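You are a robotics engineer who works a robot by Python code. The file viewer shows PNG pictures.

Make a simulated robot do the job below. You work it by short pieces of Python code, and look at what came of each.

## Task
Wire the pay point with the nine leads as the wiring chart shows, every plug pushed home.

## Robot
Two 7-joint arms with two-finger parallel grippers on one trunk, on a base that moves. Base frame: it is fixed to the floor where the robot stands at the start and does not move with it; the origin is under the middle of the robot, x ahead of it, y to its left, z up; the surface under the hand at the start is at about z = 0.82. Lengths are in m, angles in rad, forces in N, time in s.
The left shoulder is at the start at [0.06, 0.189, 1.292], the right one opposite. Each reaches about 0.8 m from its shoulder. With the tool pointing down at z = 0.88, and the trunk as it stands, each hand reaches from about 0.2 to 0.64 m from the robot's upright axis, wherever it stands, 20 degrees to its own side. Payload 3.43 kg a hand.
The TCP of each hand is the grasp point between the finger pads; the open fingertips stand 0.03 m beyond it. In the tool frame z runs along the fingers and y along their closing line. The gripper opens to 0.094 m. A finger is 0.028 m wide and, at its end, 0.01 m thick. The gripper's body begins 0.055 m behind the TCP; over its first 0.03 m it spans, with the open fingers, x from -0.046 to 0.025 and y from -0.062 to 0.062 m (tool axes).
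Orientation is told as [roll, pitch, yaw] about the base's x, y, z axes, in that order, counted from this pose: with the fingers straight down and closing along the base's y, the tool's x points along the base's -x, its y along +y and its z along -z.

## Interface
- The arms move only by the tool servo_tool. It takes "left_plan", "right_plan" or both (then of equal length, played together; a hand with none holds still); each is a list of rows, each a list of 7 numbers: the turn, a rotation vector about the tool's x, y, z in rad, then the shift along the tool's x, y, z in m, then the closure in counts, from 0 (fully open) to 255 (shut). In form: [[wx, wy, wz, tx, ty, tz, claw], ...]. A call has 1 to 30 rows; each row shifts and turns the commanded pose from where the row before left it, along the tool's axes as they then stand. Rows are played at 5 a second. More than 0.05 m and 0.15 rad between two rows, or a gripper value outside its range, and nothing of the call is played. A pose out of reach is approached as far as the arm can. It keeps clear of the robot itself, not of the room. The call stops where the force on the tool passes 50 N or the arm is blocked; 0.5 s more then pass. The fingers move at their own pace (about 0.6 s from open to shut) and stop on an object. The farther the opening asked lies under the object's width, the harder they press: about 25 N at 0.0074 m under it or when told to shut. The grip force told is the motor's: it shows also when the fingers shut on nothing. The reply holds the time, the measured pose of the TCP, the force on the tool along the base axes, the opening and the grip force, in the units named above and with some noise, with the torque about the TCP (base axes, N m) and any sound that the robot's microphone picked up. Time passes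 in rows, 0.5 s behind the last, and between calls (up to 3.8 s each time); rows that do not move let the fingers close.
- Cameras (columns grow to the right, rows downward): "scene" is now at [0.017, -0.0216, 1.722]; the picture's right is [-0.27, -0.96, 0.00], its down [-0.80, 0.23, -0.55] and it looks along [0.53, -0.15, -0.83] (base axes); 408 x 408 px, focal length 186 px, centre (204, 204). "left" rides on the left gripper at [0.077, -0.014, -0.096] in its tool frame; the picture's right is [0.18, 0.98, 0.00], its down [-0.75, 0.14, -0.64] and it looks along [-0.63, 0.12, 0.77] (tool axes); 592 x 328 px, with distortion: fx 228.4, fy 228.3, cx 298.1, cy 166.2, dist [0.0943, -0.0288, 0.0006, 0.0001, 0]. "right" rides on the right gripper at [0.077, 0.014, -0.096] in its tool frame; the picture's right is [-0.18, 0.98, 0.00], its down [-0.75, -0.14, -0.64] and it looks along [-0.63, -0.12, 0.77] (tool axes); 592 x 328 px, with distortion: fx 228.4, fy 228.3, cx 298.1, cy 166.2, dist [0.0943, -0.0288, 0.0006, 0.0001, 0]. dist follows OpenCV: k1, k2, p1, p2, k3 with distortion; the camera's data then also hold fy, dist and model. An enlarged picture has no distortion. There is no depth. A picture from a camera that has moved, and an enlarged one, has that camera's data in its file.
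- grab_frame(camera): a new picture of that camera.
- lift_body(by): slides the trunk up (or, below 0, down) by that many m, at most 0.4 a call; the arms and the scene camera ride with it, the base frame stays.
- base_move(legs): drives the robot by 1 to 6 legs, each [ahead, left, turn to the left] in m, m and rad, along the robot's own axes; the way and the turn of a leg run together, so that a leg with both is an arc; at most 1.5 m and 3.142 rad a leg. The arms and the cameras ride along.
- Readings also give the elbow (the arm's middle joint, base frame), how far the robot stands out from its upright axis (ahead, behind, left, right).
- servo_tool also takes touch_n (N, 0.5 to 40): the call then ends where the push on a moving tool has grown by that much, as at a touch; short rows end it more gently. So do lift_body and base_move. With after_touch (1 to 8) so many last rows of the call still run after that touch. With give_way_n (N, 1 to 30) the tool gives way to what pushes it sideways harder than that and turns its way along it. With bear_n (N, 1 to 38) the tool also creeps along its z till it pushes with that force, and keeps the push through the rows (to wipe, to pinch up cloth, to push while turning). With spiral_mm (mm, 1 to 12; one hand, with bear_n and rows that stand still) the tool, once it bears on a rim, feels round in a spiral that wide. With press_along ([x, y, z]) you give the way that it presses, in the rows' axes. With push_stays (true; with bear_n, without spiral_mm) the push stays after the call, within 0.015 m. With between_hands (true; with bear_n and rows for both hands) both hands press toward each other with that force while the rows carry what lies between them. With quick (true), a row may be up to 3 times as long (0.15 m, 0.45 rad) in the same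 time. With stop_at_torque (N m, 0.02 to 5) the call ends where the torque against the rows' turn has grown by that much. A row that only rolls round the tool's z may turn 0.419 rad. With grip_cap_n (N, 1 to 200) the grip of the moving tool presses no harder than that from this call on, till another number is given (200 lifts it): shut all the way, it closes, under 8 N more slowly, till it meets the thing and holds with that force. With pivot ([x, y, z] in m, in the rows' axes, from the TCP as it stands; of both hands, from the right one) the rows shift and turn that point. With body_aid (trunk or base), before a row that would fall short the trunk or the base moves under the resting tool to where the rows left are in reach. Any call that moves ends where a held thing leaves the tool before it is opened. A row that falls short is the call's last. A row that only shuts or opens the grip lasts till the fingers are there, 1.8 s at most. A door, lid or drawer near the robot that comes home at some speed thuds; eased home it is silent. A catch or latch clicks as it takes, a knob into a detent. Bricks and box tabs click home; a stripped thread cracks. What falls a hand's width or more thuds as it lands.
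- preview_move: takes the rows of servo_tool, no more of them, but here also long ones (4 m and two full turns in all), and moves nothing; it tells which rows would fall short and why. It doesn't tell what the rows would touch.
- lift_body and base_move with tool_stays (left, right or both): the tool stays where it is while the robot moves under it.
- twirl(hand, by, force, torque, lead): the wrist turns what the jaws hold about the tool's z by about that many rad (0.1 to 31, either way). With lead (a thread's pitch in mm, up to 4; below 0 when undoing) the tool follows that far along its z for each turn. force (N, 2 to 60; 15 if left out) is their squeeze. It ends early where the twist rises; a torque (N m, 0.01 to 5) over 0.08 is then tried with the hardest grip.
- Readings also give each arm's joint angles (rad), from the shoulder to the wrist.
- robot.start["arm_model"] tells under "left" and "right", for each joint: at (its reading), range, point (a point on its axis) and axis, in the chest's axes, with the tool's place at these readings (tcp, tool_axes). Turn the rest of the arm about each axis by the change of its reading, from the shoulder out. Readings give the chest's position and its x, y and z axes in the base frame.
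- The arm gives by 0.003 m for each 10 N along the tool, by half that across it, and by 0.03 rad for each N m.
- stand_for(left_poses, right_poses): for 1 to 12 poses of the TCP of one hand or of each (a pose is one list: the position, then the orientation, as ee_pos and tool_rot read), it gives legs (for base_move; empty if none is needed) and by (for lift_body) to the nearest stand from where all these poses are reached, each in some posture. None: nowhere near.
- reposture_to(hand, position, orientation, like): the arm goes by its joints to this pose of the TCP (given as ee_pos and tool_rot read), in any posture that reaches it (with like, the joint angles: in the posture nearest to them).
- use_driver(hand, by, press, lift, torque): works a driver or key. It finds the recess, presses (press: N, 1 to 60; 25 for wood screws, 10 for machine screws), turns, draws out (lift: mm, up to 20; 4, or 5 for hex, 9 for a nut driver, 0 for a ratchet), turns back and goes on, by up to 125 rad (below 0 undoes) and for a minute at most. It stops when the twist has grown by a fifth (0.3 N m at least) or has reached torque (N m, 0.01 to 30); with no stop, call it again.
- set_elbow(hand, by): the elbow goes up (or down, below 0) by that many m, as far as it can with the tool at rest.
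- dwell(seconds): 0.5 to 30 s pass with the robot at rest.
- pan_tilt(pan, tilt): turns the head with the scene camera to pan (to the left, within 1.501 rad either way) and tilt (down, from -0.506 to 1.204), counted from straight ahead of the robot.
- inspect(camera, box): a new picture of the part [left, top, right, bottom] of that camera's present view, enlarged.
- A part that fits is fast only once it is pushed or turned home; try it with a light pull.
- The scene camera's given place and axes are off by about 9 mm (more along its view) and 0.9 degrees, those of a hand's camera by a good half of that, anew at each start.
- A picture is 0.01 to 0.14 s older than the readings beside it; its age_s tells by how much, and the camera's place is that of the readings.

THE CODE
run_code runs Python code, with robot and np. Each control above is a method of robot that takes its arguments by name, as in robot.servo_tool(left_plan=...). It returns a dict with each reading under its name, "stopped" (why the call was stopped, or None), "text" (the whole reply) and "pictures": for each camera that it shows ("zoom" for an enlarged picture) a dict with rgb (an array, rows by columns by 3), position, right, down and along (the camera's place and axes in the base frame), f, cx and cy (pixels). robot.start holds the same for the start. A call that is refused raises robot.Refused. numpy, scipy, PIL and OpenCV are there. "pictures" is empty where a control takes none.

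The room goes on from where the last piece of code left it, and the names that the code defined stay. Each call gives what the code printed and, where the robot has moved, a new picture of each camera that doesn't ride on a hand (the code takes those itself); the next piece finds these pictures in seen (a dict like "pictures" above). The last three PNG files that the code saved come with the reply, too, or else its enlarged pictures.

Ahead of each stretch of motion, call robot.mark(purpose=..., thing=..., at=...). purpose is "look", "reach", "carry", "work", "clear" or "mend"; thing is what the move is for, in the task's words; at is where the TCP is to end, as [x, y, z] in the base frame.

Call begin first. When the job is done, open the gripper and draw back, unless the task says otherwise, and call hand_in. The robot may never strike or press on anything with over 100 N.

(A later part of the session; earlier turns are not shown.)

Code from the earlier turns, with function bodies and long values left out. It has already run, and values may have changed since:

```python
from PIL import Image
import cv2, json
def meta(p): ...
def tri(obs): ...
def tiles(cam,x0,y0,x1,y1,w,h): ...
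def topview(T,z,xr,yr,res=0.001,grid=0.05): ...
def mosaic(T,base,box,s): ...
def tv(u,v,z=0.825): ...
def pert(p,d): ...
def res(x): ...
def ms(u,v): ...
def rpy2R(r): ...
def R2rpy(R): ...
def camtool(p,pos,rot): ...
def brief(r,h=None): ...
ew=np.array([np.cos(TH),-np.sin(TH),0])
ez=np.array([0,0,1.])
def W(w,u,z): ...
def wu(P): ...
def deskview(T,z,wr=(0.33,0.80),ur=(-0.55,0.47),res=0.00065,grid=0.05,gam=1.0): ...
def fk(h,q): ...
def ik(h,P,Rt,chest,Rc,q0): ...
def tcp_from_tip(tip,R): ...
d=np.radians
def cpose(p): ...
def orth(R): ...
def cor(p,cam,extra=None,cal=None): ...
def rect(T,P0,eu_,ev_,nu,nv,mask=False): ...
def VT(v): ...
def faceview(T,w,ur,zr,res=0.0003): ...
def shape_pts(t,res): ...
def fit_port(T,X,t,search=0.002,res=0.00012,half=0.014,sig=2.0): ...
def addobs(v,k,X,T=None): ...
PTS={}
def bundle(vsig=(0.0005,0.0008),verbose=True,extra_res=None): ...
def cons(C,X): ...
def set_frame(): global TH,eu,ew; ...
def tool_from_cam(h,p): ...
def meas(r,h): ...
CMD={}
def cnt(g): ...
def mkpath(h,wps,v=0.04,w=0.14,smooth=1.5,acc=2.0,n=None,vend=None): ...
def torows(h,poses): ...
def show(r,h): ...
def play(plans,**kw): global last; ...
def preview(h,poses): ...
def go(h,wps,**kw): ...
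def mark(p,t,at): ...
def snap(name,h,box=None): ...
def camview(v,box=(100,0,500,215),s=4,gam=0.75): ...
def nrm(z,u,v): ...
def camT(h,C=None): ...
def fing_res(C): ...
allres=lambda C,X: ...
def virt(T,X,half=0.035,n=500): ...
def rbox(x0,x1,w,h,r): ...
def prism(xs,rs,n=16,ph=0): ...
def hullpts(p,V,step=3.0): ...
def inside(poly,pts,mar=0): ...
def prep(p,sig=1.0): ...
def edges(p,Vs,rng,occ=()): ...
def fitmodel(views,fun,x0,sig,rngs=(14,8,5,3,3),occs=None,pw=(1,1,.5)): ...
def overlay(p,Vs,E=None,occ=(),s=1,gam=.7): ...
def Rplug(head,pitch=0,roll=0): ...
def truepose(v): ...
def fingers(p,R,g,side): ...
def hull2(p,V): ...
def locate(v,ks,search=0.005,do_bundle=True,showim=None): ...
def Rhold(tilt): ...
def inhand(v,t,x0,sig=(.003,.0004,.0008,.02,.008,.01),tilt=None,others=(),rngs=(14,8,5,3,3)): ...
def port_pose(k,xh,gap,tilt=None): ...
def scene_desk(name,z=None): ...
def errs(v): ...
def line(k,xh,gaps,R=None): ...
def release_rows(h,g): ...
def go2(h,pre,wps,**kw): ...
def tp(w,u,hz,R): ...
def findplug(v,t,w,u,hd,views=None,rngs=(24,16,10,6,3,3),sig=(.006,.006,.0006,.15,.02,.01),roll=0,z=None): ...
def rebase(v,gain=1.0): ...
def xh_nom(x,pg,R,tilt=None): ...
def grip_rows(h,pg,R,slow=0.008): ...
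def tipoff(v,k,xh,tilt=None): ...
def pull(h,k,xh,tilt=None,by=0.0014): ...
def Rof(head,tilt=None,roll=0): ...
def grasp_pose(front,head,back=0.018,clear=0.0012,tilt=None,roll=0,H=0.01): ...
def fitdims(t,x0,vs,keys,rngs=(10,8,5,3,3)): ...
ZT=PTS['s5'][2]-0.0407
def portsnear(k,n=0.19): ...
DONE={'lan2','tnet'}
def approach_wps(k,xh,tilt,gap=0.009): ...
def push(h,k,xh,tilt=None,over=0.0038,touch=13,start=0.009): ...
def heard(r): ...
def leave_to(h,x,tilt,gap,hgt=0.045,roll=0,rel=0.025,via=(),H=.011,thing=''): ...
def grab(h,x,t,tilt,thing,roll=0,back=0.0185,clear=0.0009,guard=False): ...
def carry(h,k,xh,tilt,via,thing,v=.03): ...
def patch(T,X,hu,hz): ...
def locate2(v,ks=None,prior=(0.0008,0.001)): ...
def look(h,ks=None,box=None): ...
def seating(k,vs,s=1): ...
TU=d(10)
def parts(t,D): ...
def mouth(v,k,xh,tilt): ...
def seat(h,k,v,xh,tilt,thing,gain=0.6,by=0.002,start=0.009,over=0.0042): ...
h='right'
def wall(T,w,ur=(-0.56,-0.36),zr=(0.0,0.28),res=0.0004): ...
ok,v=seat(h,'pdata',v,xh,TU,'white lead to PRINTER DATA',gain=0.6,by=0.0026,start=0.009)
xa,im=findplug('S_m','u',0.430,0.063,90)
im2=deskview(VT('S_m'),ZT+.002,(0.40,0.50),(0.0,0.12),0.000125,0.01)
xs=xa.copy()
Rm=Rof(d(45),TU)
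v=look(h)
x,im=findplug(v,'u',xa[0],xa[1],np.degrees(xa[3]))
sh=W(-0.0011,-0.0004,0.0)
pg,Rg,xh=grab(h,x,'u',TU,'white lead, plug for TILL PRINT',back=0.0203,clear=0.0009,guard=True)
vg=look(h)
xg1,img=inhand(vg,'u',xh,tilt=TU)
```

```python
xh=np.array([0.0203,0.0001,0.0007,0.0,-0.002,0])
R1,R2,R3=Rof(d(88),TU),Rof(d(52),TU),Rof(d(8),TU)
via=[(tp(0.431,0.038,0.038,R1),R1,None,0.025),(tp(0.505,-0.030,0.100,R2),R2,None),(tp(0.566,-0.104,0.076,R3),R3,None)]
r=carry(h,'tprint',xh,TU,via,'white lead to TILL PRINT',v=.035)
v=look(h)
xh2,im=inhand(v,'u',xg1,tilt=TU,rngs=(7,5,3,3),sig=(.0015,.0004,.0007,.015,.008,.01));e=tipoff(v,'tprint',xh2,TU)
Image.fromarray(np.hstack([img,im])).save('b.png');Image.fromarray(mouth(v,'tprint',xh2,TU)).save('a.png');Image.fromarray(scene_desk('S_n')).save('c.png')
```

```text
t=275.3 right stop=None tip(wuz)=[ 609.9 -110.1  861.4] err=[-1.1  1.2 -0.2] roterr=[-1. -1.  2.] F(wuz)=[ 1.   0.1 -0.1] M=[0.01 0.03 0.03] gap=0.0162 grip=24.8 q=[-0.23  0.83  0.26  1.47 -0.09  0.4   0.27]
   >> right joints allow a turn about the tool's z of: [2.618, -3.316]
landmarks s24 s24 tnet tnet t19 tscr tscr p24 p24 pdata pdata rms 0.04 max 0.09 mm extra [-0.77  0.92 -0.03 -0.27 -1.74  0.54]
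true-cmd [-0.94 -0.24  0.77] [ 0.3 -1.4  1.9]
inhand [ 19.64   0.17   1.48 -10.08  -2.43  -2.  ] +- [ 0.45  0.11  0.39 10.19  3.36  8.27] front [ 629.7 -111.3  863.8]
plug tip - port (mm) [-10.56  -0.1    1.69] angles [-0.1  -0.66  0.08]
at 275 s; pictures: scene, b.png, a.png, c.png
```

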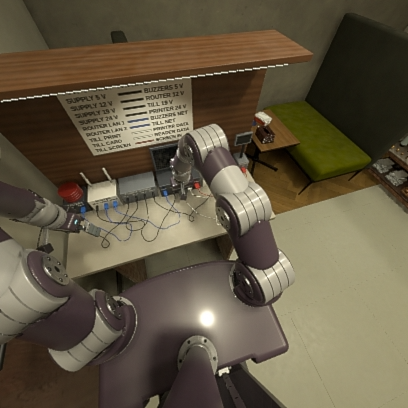

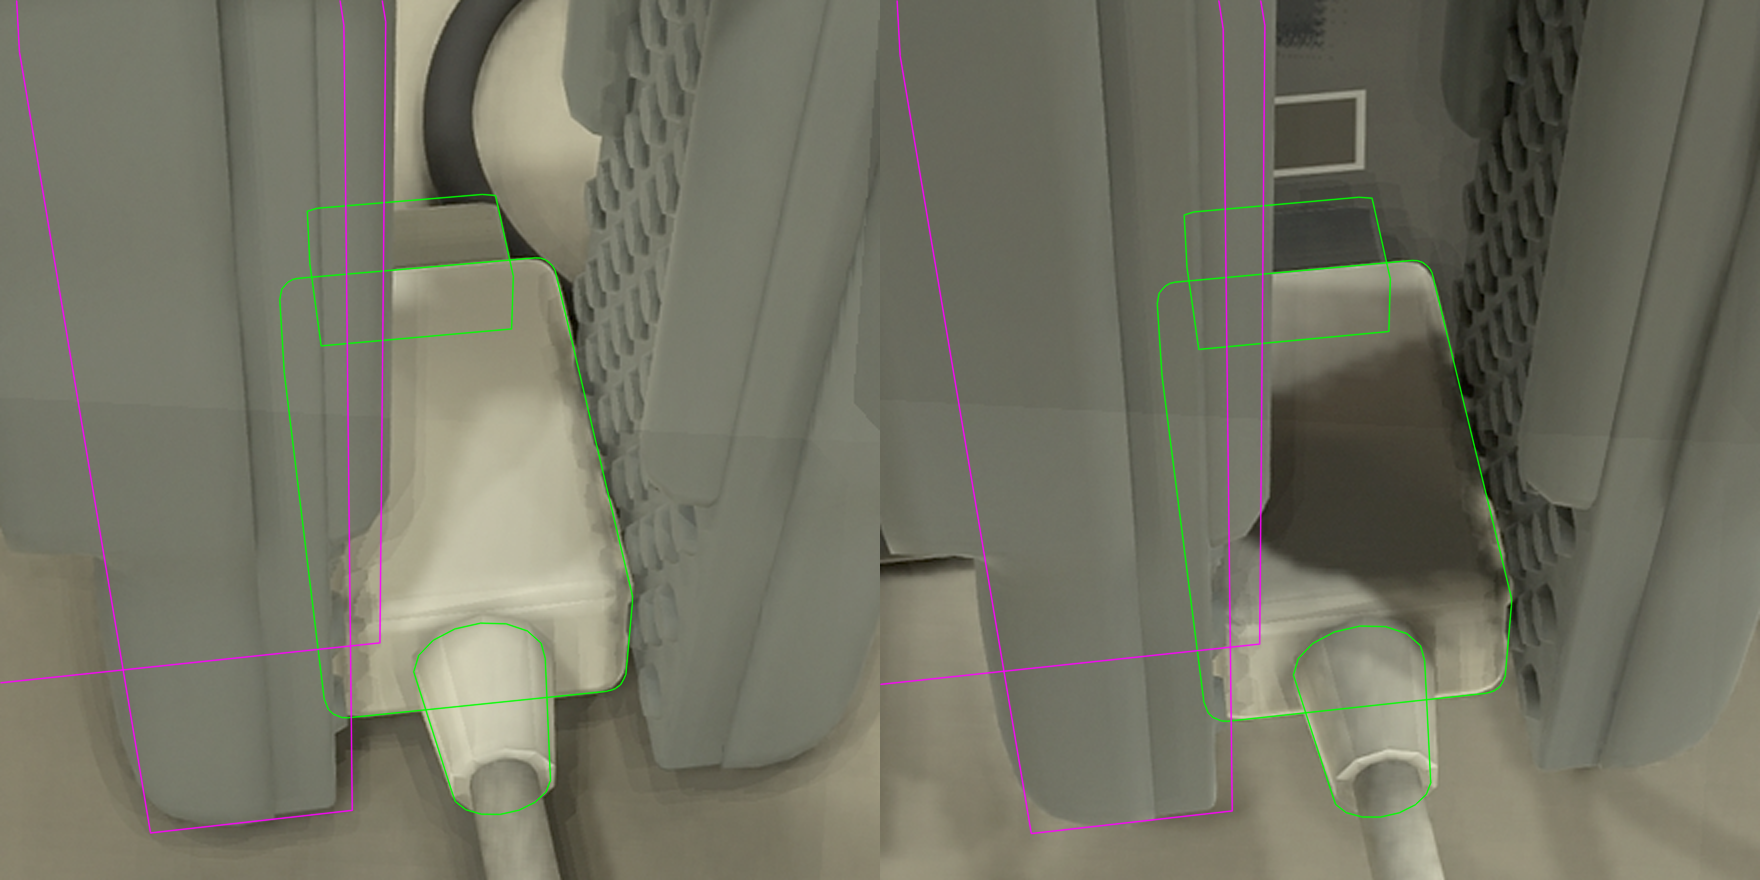

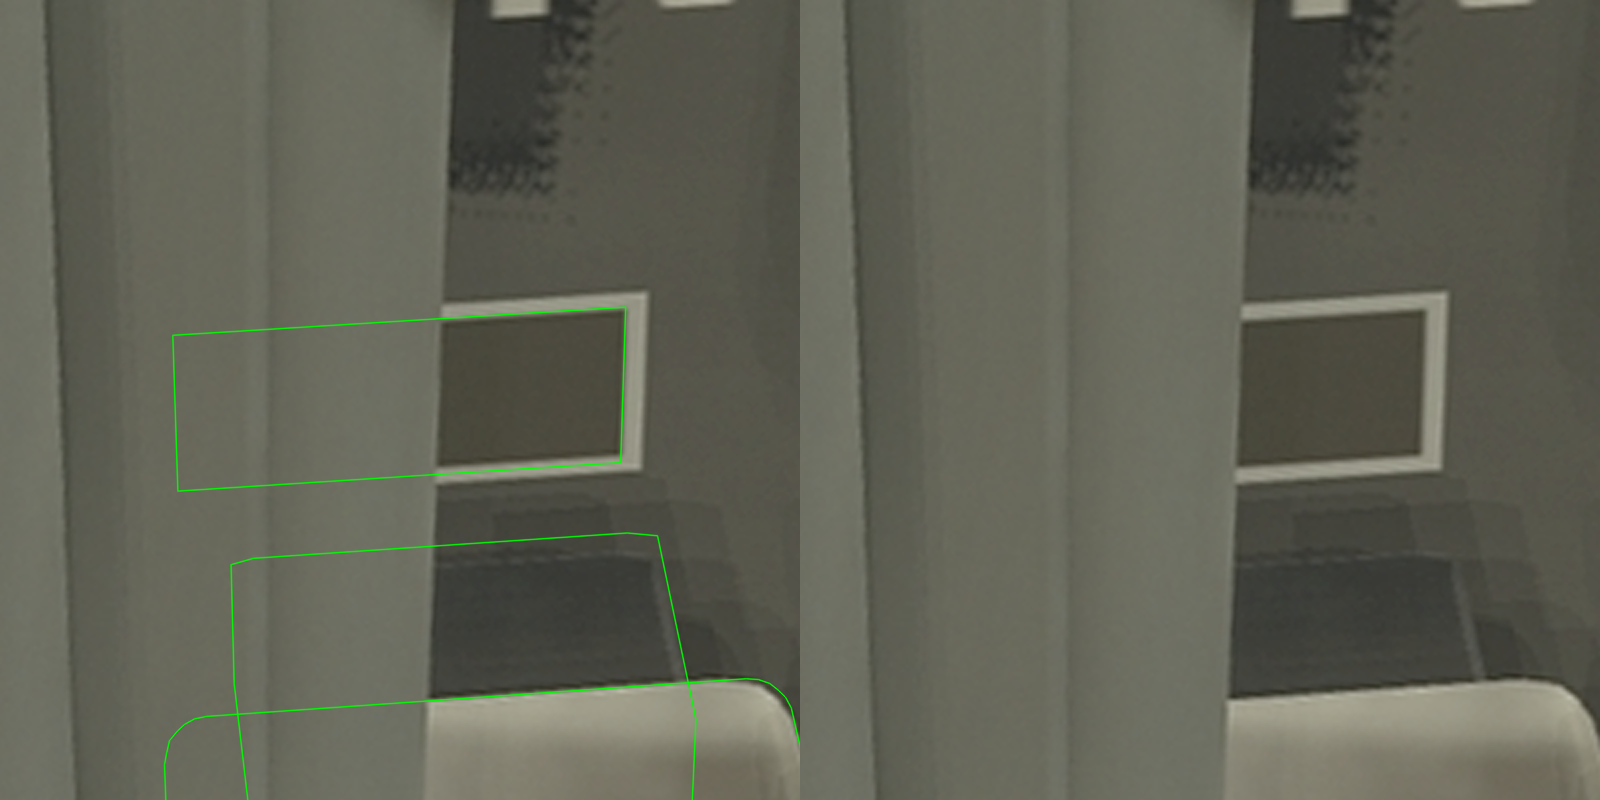

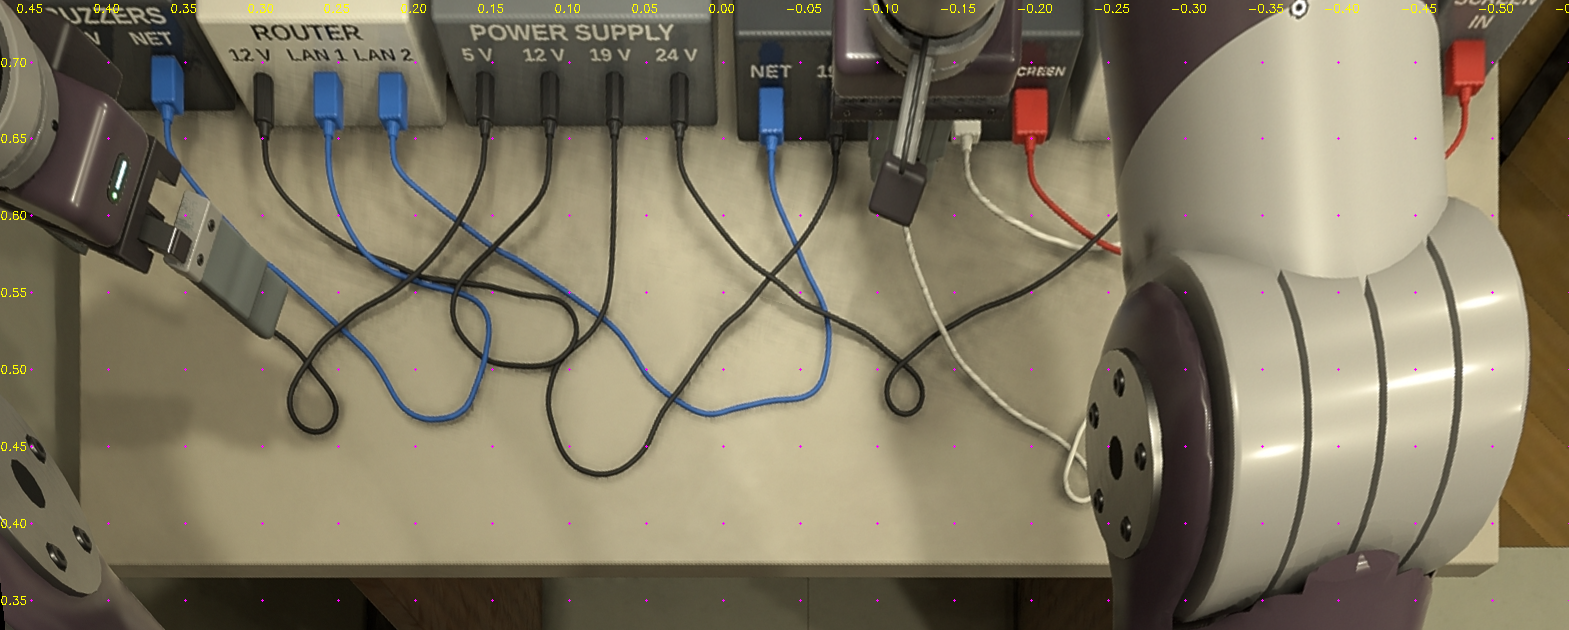

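```python
xh=np.array([0.0200,0.0001,0.0009,-0.002,-0.001,0])
ok,v=seat(h,'tprint',v,xh,TU,'white lead to TILL PRINT',gain=0.6,by=0.0026,start=0.0095)
print(ok,len(DONE))
```

```text
true-cmd [-0.94 -0.24  0.77] [ 0.3 -1.4  1.9]
t=278.0 right stop=None tip(wuz)=[ 628.4 -112.1  860.7] err=[-4.  -0.8 -0.6] roterr=[-1.  7.  6.] F(wuz)=[-9.8 -0.5  3.8] M=[ 0.01  0.14 -0.04] gap=0.0161 grip=24.9 q=[-0.22  0.9   0.22  1.37 -0.07  0.48  0.24]
   >> right joints allow a turn about the tool's z of: [2.618, -3.142] | heard: snap
landmarks s24 tnet tnet t19 tscr tscr p24 p24 pdata pdata rms 0.04 max 0.06 mm extra [ 0.35  1.66 -0.26 -0.2   0.45  0.67]
true-cmd [-3.38 -0.32  0.32] [-1.3  7.   3.8]
plug tip - port (mm) [ 8.76 -0.23  0.08] angles [-0.07  0.4   0.22]
t=278.7 right stop=None tip(wuz)=[ 628.5 -112.   860.5] err=[ 2.  -0.8 -0.9] roterr=[-0. -6.  3.] F(wuz)=[2.  0.3 1.5] M=[-0.02 -0.13 -0.02] gap=0.0161 grip=24.7 q=[-0.22  0.88  0.23  1.4  -0.08  0.45  0.25]
   >> right joints allow a turn about the tool's z of: [2.618, -3.142]
mean force None
True 18
at 279 s; pictures: scene, a.png
```

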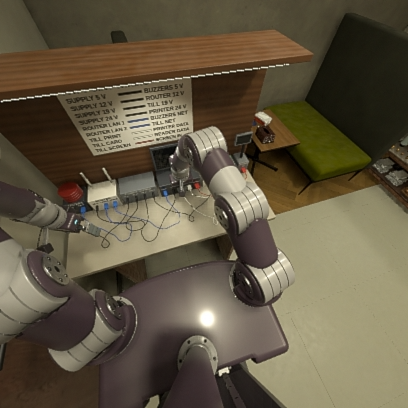

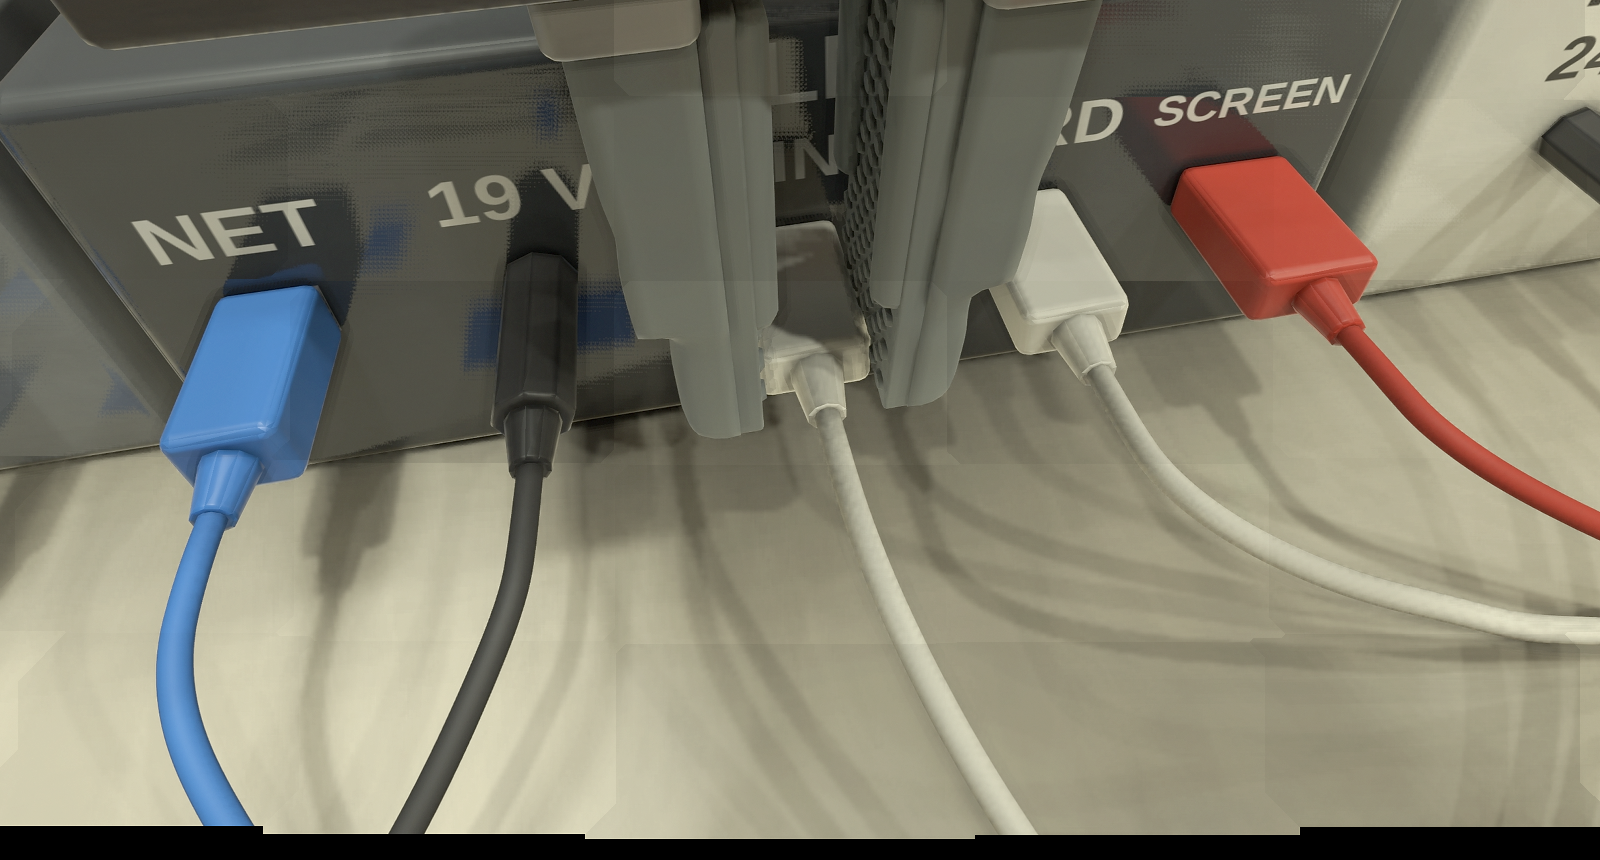

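```python
p0,R0_=CMD[h];Re=Rof(d(8),TU);pe=tp(0.46,-0.34,0.165,Re)
wps=[(p0+ez*0.03-ew*0.012,R0_,None,0.02),(tp(0.56,-0.16,0.125,R0_),R0_,cnt(0.045)),(pe,Re,0)]
preview(h,mkpath(h,wps,v=.04,smooth=2))
mark('clear','white lead in TILL PRINT',pe)
r=go2(h,release_rows(h,0.025),wps,v=.04,smooth=2)
v=look(h)
Image.fromarray(scene_desk('S_z')).save('a.png');Image.fromarray(camview(v,(0,0,592,328),2.6)).save('b.png')
```

```text
preview: every row is in reach
rows 13
t=282.8 right stop=None tip(wuz)=[ 459.3 -339.6  985.2] err=[-0.7  0.4 -1.4] roterr=[ 0.  3. -7.] F(wuz)=[ 0.1  0.  -0.1] M=[-0.01 -0.   -0.02] gap=0.0940 grip=0.0 q=[ 0.42  0.26  0.26  2.05  0.23  0.44 -0.79]
   >> right joints allow a turn about the tool's z of: [3.84, -2.094]
landmarks s19 s24 s24 tnet tnet p24 p24 pdata pdata rdata rdata scr scr rms 0.06 max 0.10 mm extra [-0.33  1.11  0.02 -0.64 -3.32 -1.46]
true-cmd [-0.46  0.8  -0.63] [ 0.3  1.  -5.9]
at 283 s; pictures: scene, a.png, b.png
```

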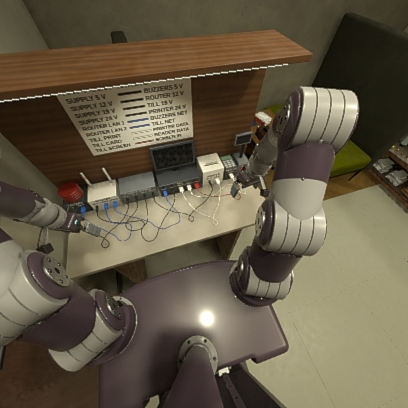

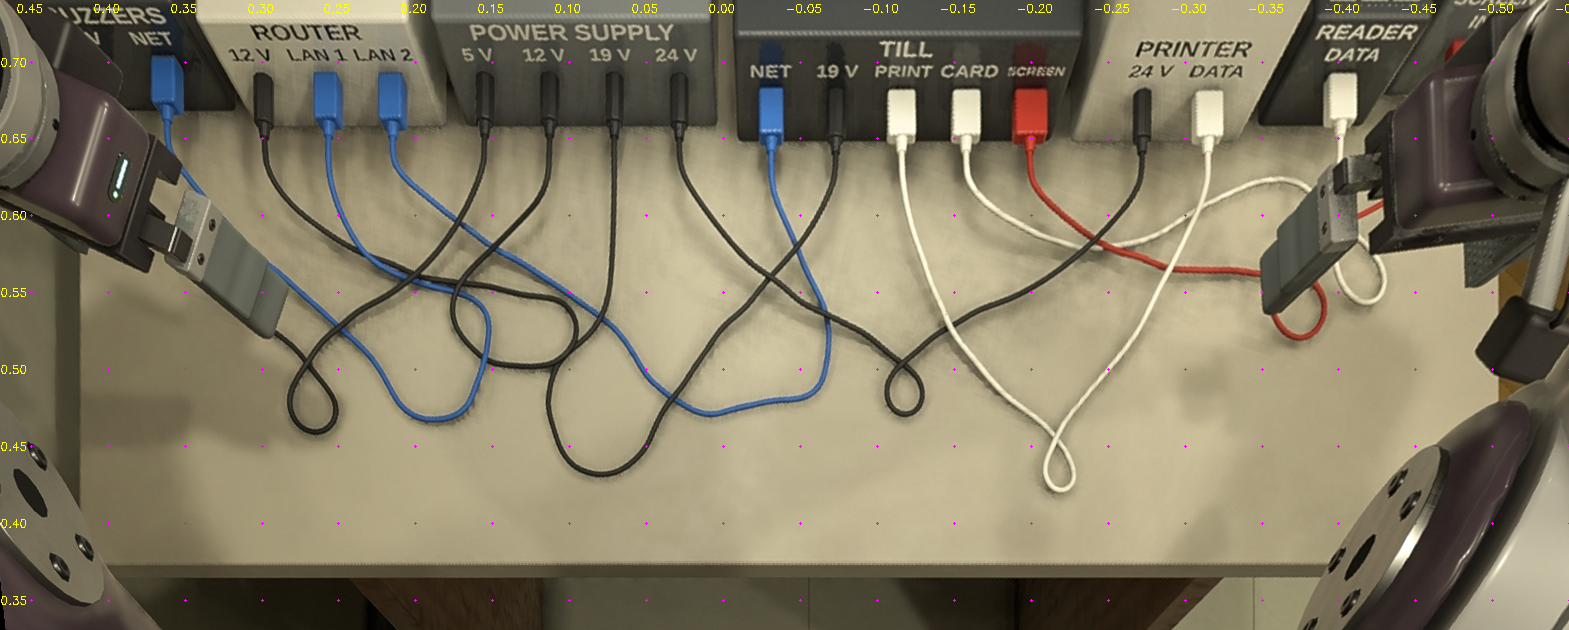

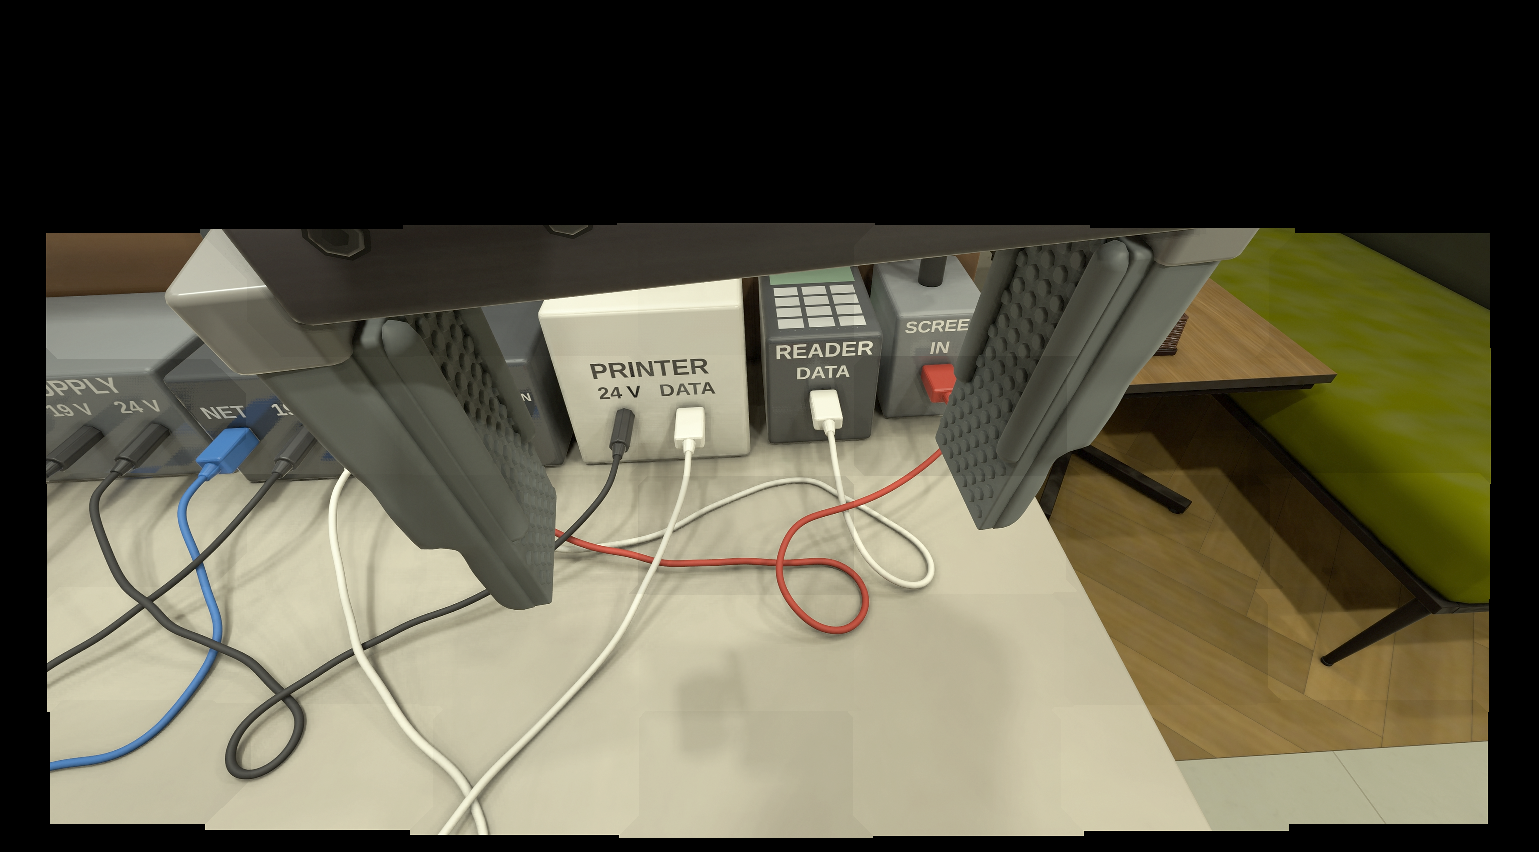

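```python
vl=look('left')
rows=[]
for k in ['bnet','r12','lan1','lan2','s5','s12','s19','s24','tnet','t19','tprint','tcard','tscr','p24','pdata','rdata','scr']:
    vs=['S_z']
    if k in('p24','pdata','rdata','s24','tnet'): vs=[v,'S_z']
    if k=='scr': vs=[v,'S_j']
    if k in('r12','lan1','lan2'): vs=[vl,'S_z']
    try:
        im=seating(k,vs,s=0.55);rows.append(im[:,:im.shape[0]])
    except Exception as e: print(k,'err',e)
while len(rows)%6: rows.append(np.zeros_like(rows[0]))
Image.fromarray(np.vstack([np.hstack(rows[i:i+6]) for i in range(0,len(rows),6)])).save('a.png')
z=robot.inspect(camera='scene',box=[50,65,200,160])['pictures']['zoom']
Image.fromarray(cv2.resize(z['rgb'],None,fx=2,fy=2,interpolation=cv2.INTER_CUBIC)).save('b.png')
Image.fromarray(camview(vl,(0,0,592,328),2.6)).save('c.png')
```

```text
landmarks r12 r12 lan1 lan1 lan2 lan2 s5 s5 s12 s12 s19 s19 s24 pdata pdata rdata rdata rms 0.07 max 0.15 mm extra [-1.15  0.67 -0.47 -0.49 -0.09 -0.21]
true-cmd [-1.2  -0.78 -0.18] [-5.3 -1.   3. ]
bnet ['S_z'] gap mm -0.50 +- 0.18 [-0.25 -0.1 ] [-0.3 -0.6 -0.1]
r12 ['L79', 'S_z'] gap mm 0.19 +- 0.10 [-0.27  0.18] [ 0.2 -1.1  5.7]
lan1 ['L79', 'S_z'] gap mm -0.11 +- 0.08 [-0.18 -0.08] [ 0.2 -0.   0.3]
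lan2 ['L79', 'S_z'] gap mm 0.38 +- 0.08 [-0.09  0.06] [-0.2 -0.  -0.2]
s5 ['S_z'] gap mm -0.52 +- 0.19 [-0.1  -0.02] [-0.  -0.1  9.2]
s12 ['S_z'] gap mm -0.56 +- 0.21 [0.04 0.03] [-0.3 -0.4 -5.9]
s19 ['S_z'] gap mm -0.30 +- 0.21 [-0.13 -0.01] [-0.2 -0.6  2.4]
s24 ['R78', 'S_z'] gap mm -0.00 +- 0.10 [-0.03 -0.39] [-0.1 -2.9 -8.6]
tnet ['R78', 'S_z'] gap mm -0.46 +- 0.06 [0.11 0.06] [-0.2 -0.5  0.2]
t19 ['S_z'] gap mm -0.27 +- 0.20 [ 0.32 -0.01] [-0.3 -0.3 10.5]
tprint ['S_z'] gap mm -1.03 +- 0.19 [-0.21  0.07] [ 1.  -1.   0.5]
tcard ['S_z'] gap mm -1.11 +- 0.19 [-0.19  0.08] [ 0.9 -0.9  0.4]
tscr ['S_z'] gap mm -0.35 +- 0.18 [ 0.03 -0.01] [-0.   1.1 -0. ]
p24 ['R78', 'S_z'] gap mm -0.27 +- 0.09 [ 0.05 -0.24] [ -0.3  -1.5 -12.7]
pdata ['R78', 'S_z'] gap mm -0.22 +- 0.09 [-0.05 -0.09] [ 0.3 -0.3 -0.1]
rdata ['R78', 'S_z'] gap mm -0.87 +- 0.13 [-0.13  0.09] [ 0.3 -1.6  0.3]
scr ['R78', 'S_j'] gap mm -0.28 +- 0.15 [-0.1  -0.02] [-0.9  0.5 -0.4]
at 283 s; pictures: a.png, b.png, c.png
```

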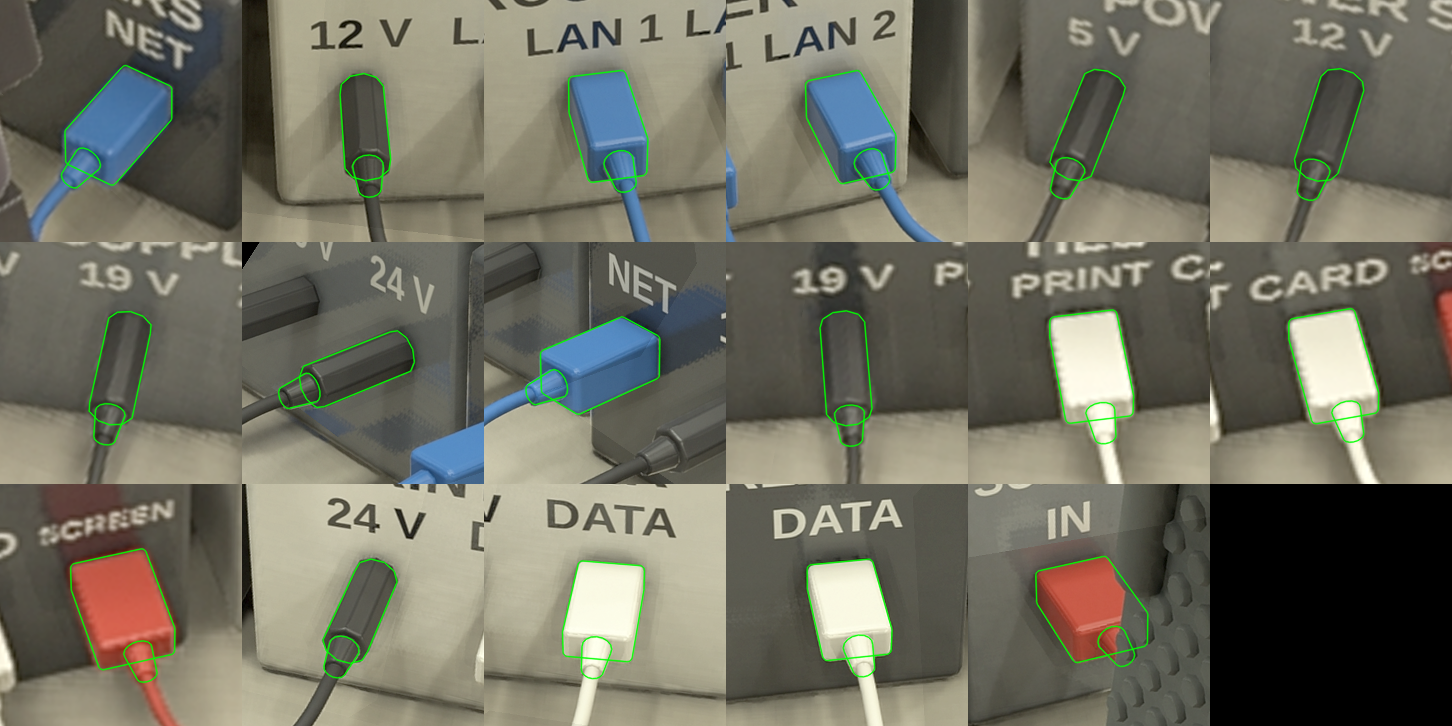

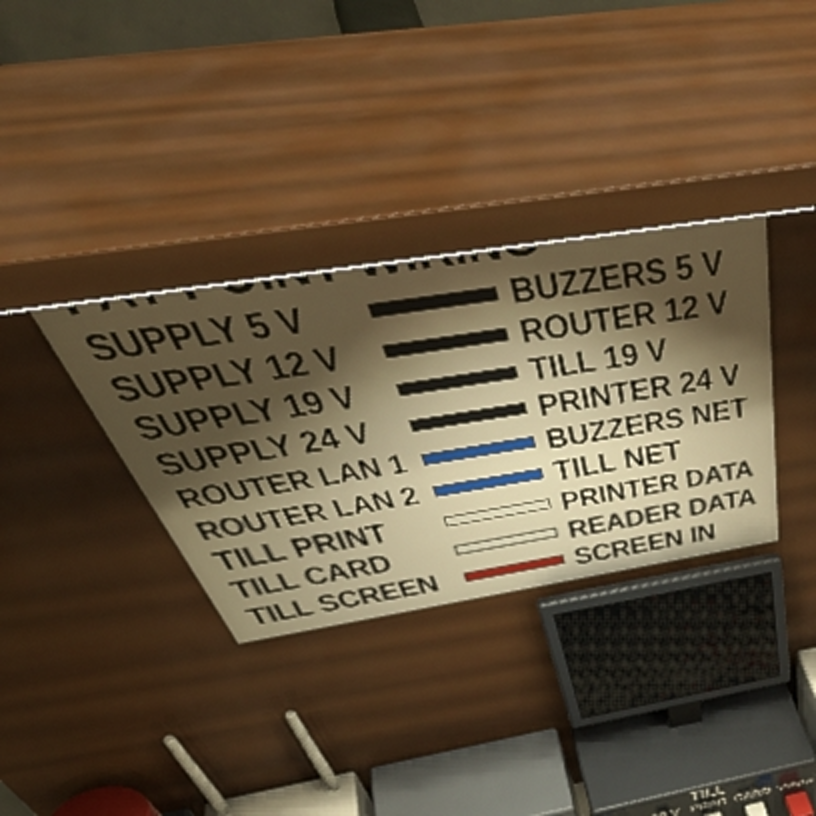

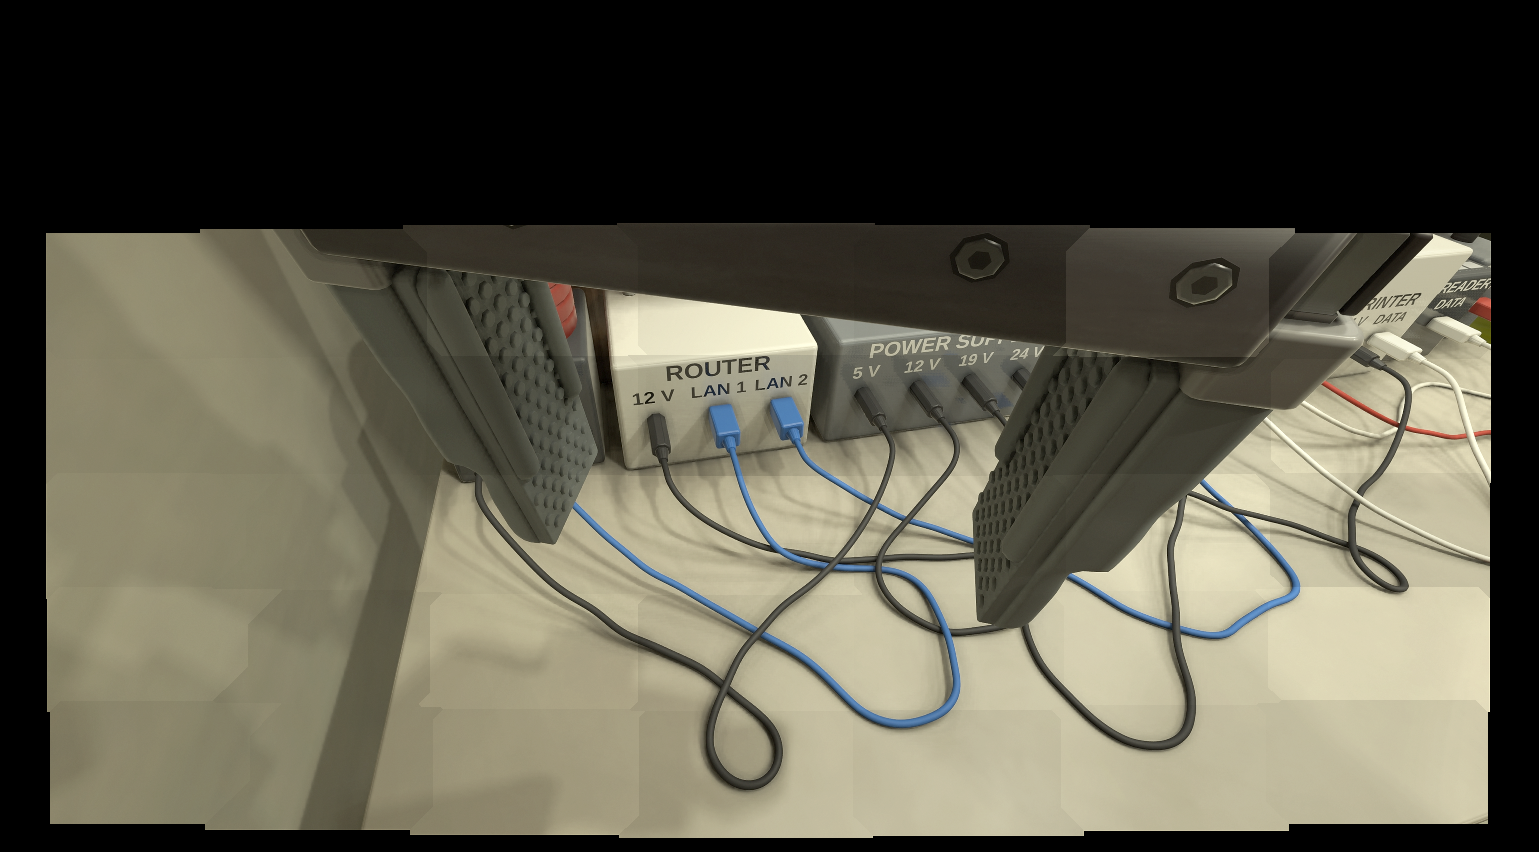

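```python
ims=[]
for a in['S38','S39','S40','S42','S43','S45','S_z']:
    try:
        q=virt(VT(a),PTS['b5']-ew*0.03,.06,220);im=overlay(q,[],s=1).copy();cv2.putText(im,a,(4,16),0,.6,(255,255,0),2);ims.append(im)
    except Exception as e: print(a,e)
Image.fromarray(np.hstack(ims)).save('a.png')
for a in['S39','S40','S42','S43']:
    try: seating('b5',[a])
    except Exception as e: print(a,e)
```

```text
b5 ['S39'] gap mm 0.01 +- 0.19 [-0.03 -0.01] [ 0.9 -0.5  7.8]
b5 ['S40'] gap mm 0.30 +- 3.00 [0. 0.] [0. 0. 0.]
b5 ['S42'] gap mm 0.30 +- 3.00 [0. 0.] [0. 0. 0.]
b5 ['S43'] gap mm 0.16 +- 0.19 [0.06 0.04] [ 1.1 -0.4  7.9]
at 283 s; pictures: a.png
```

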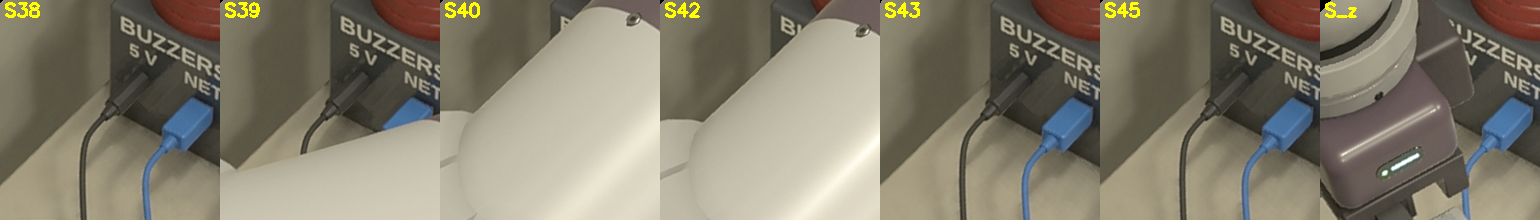

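Request:
hand_in()

```text
Handed in.
```

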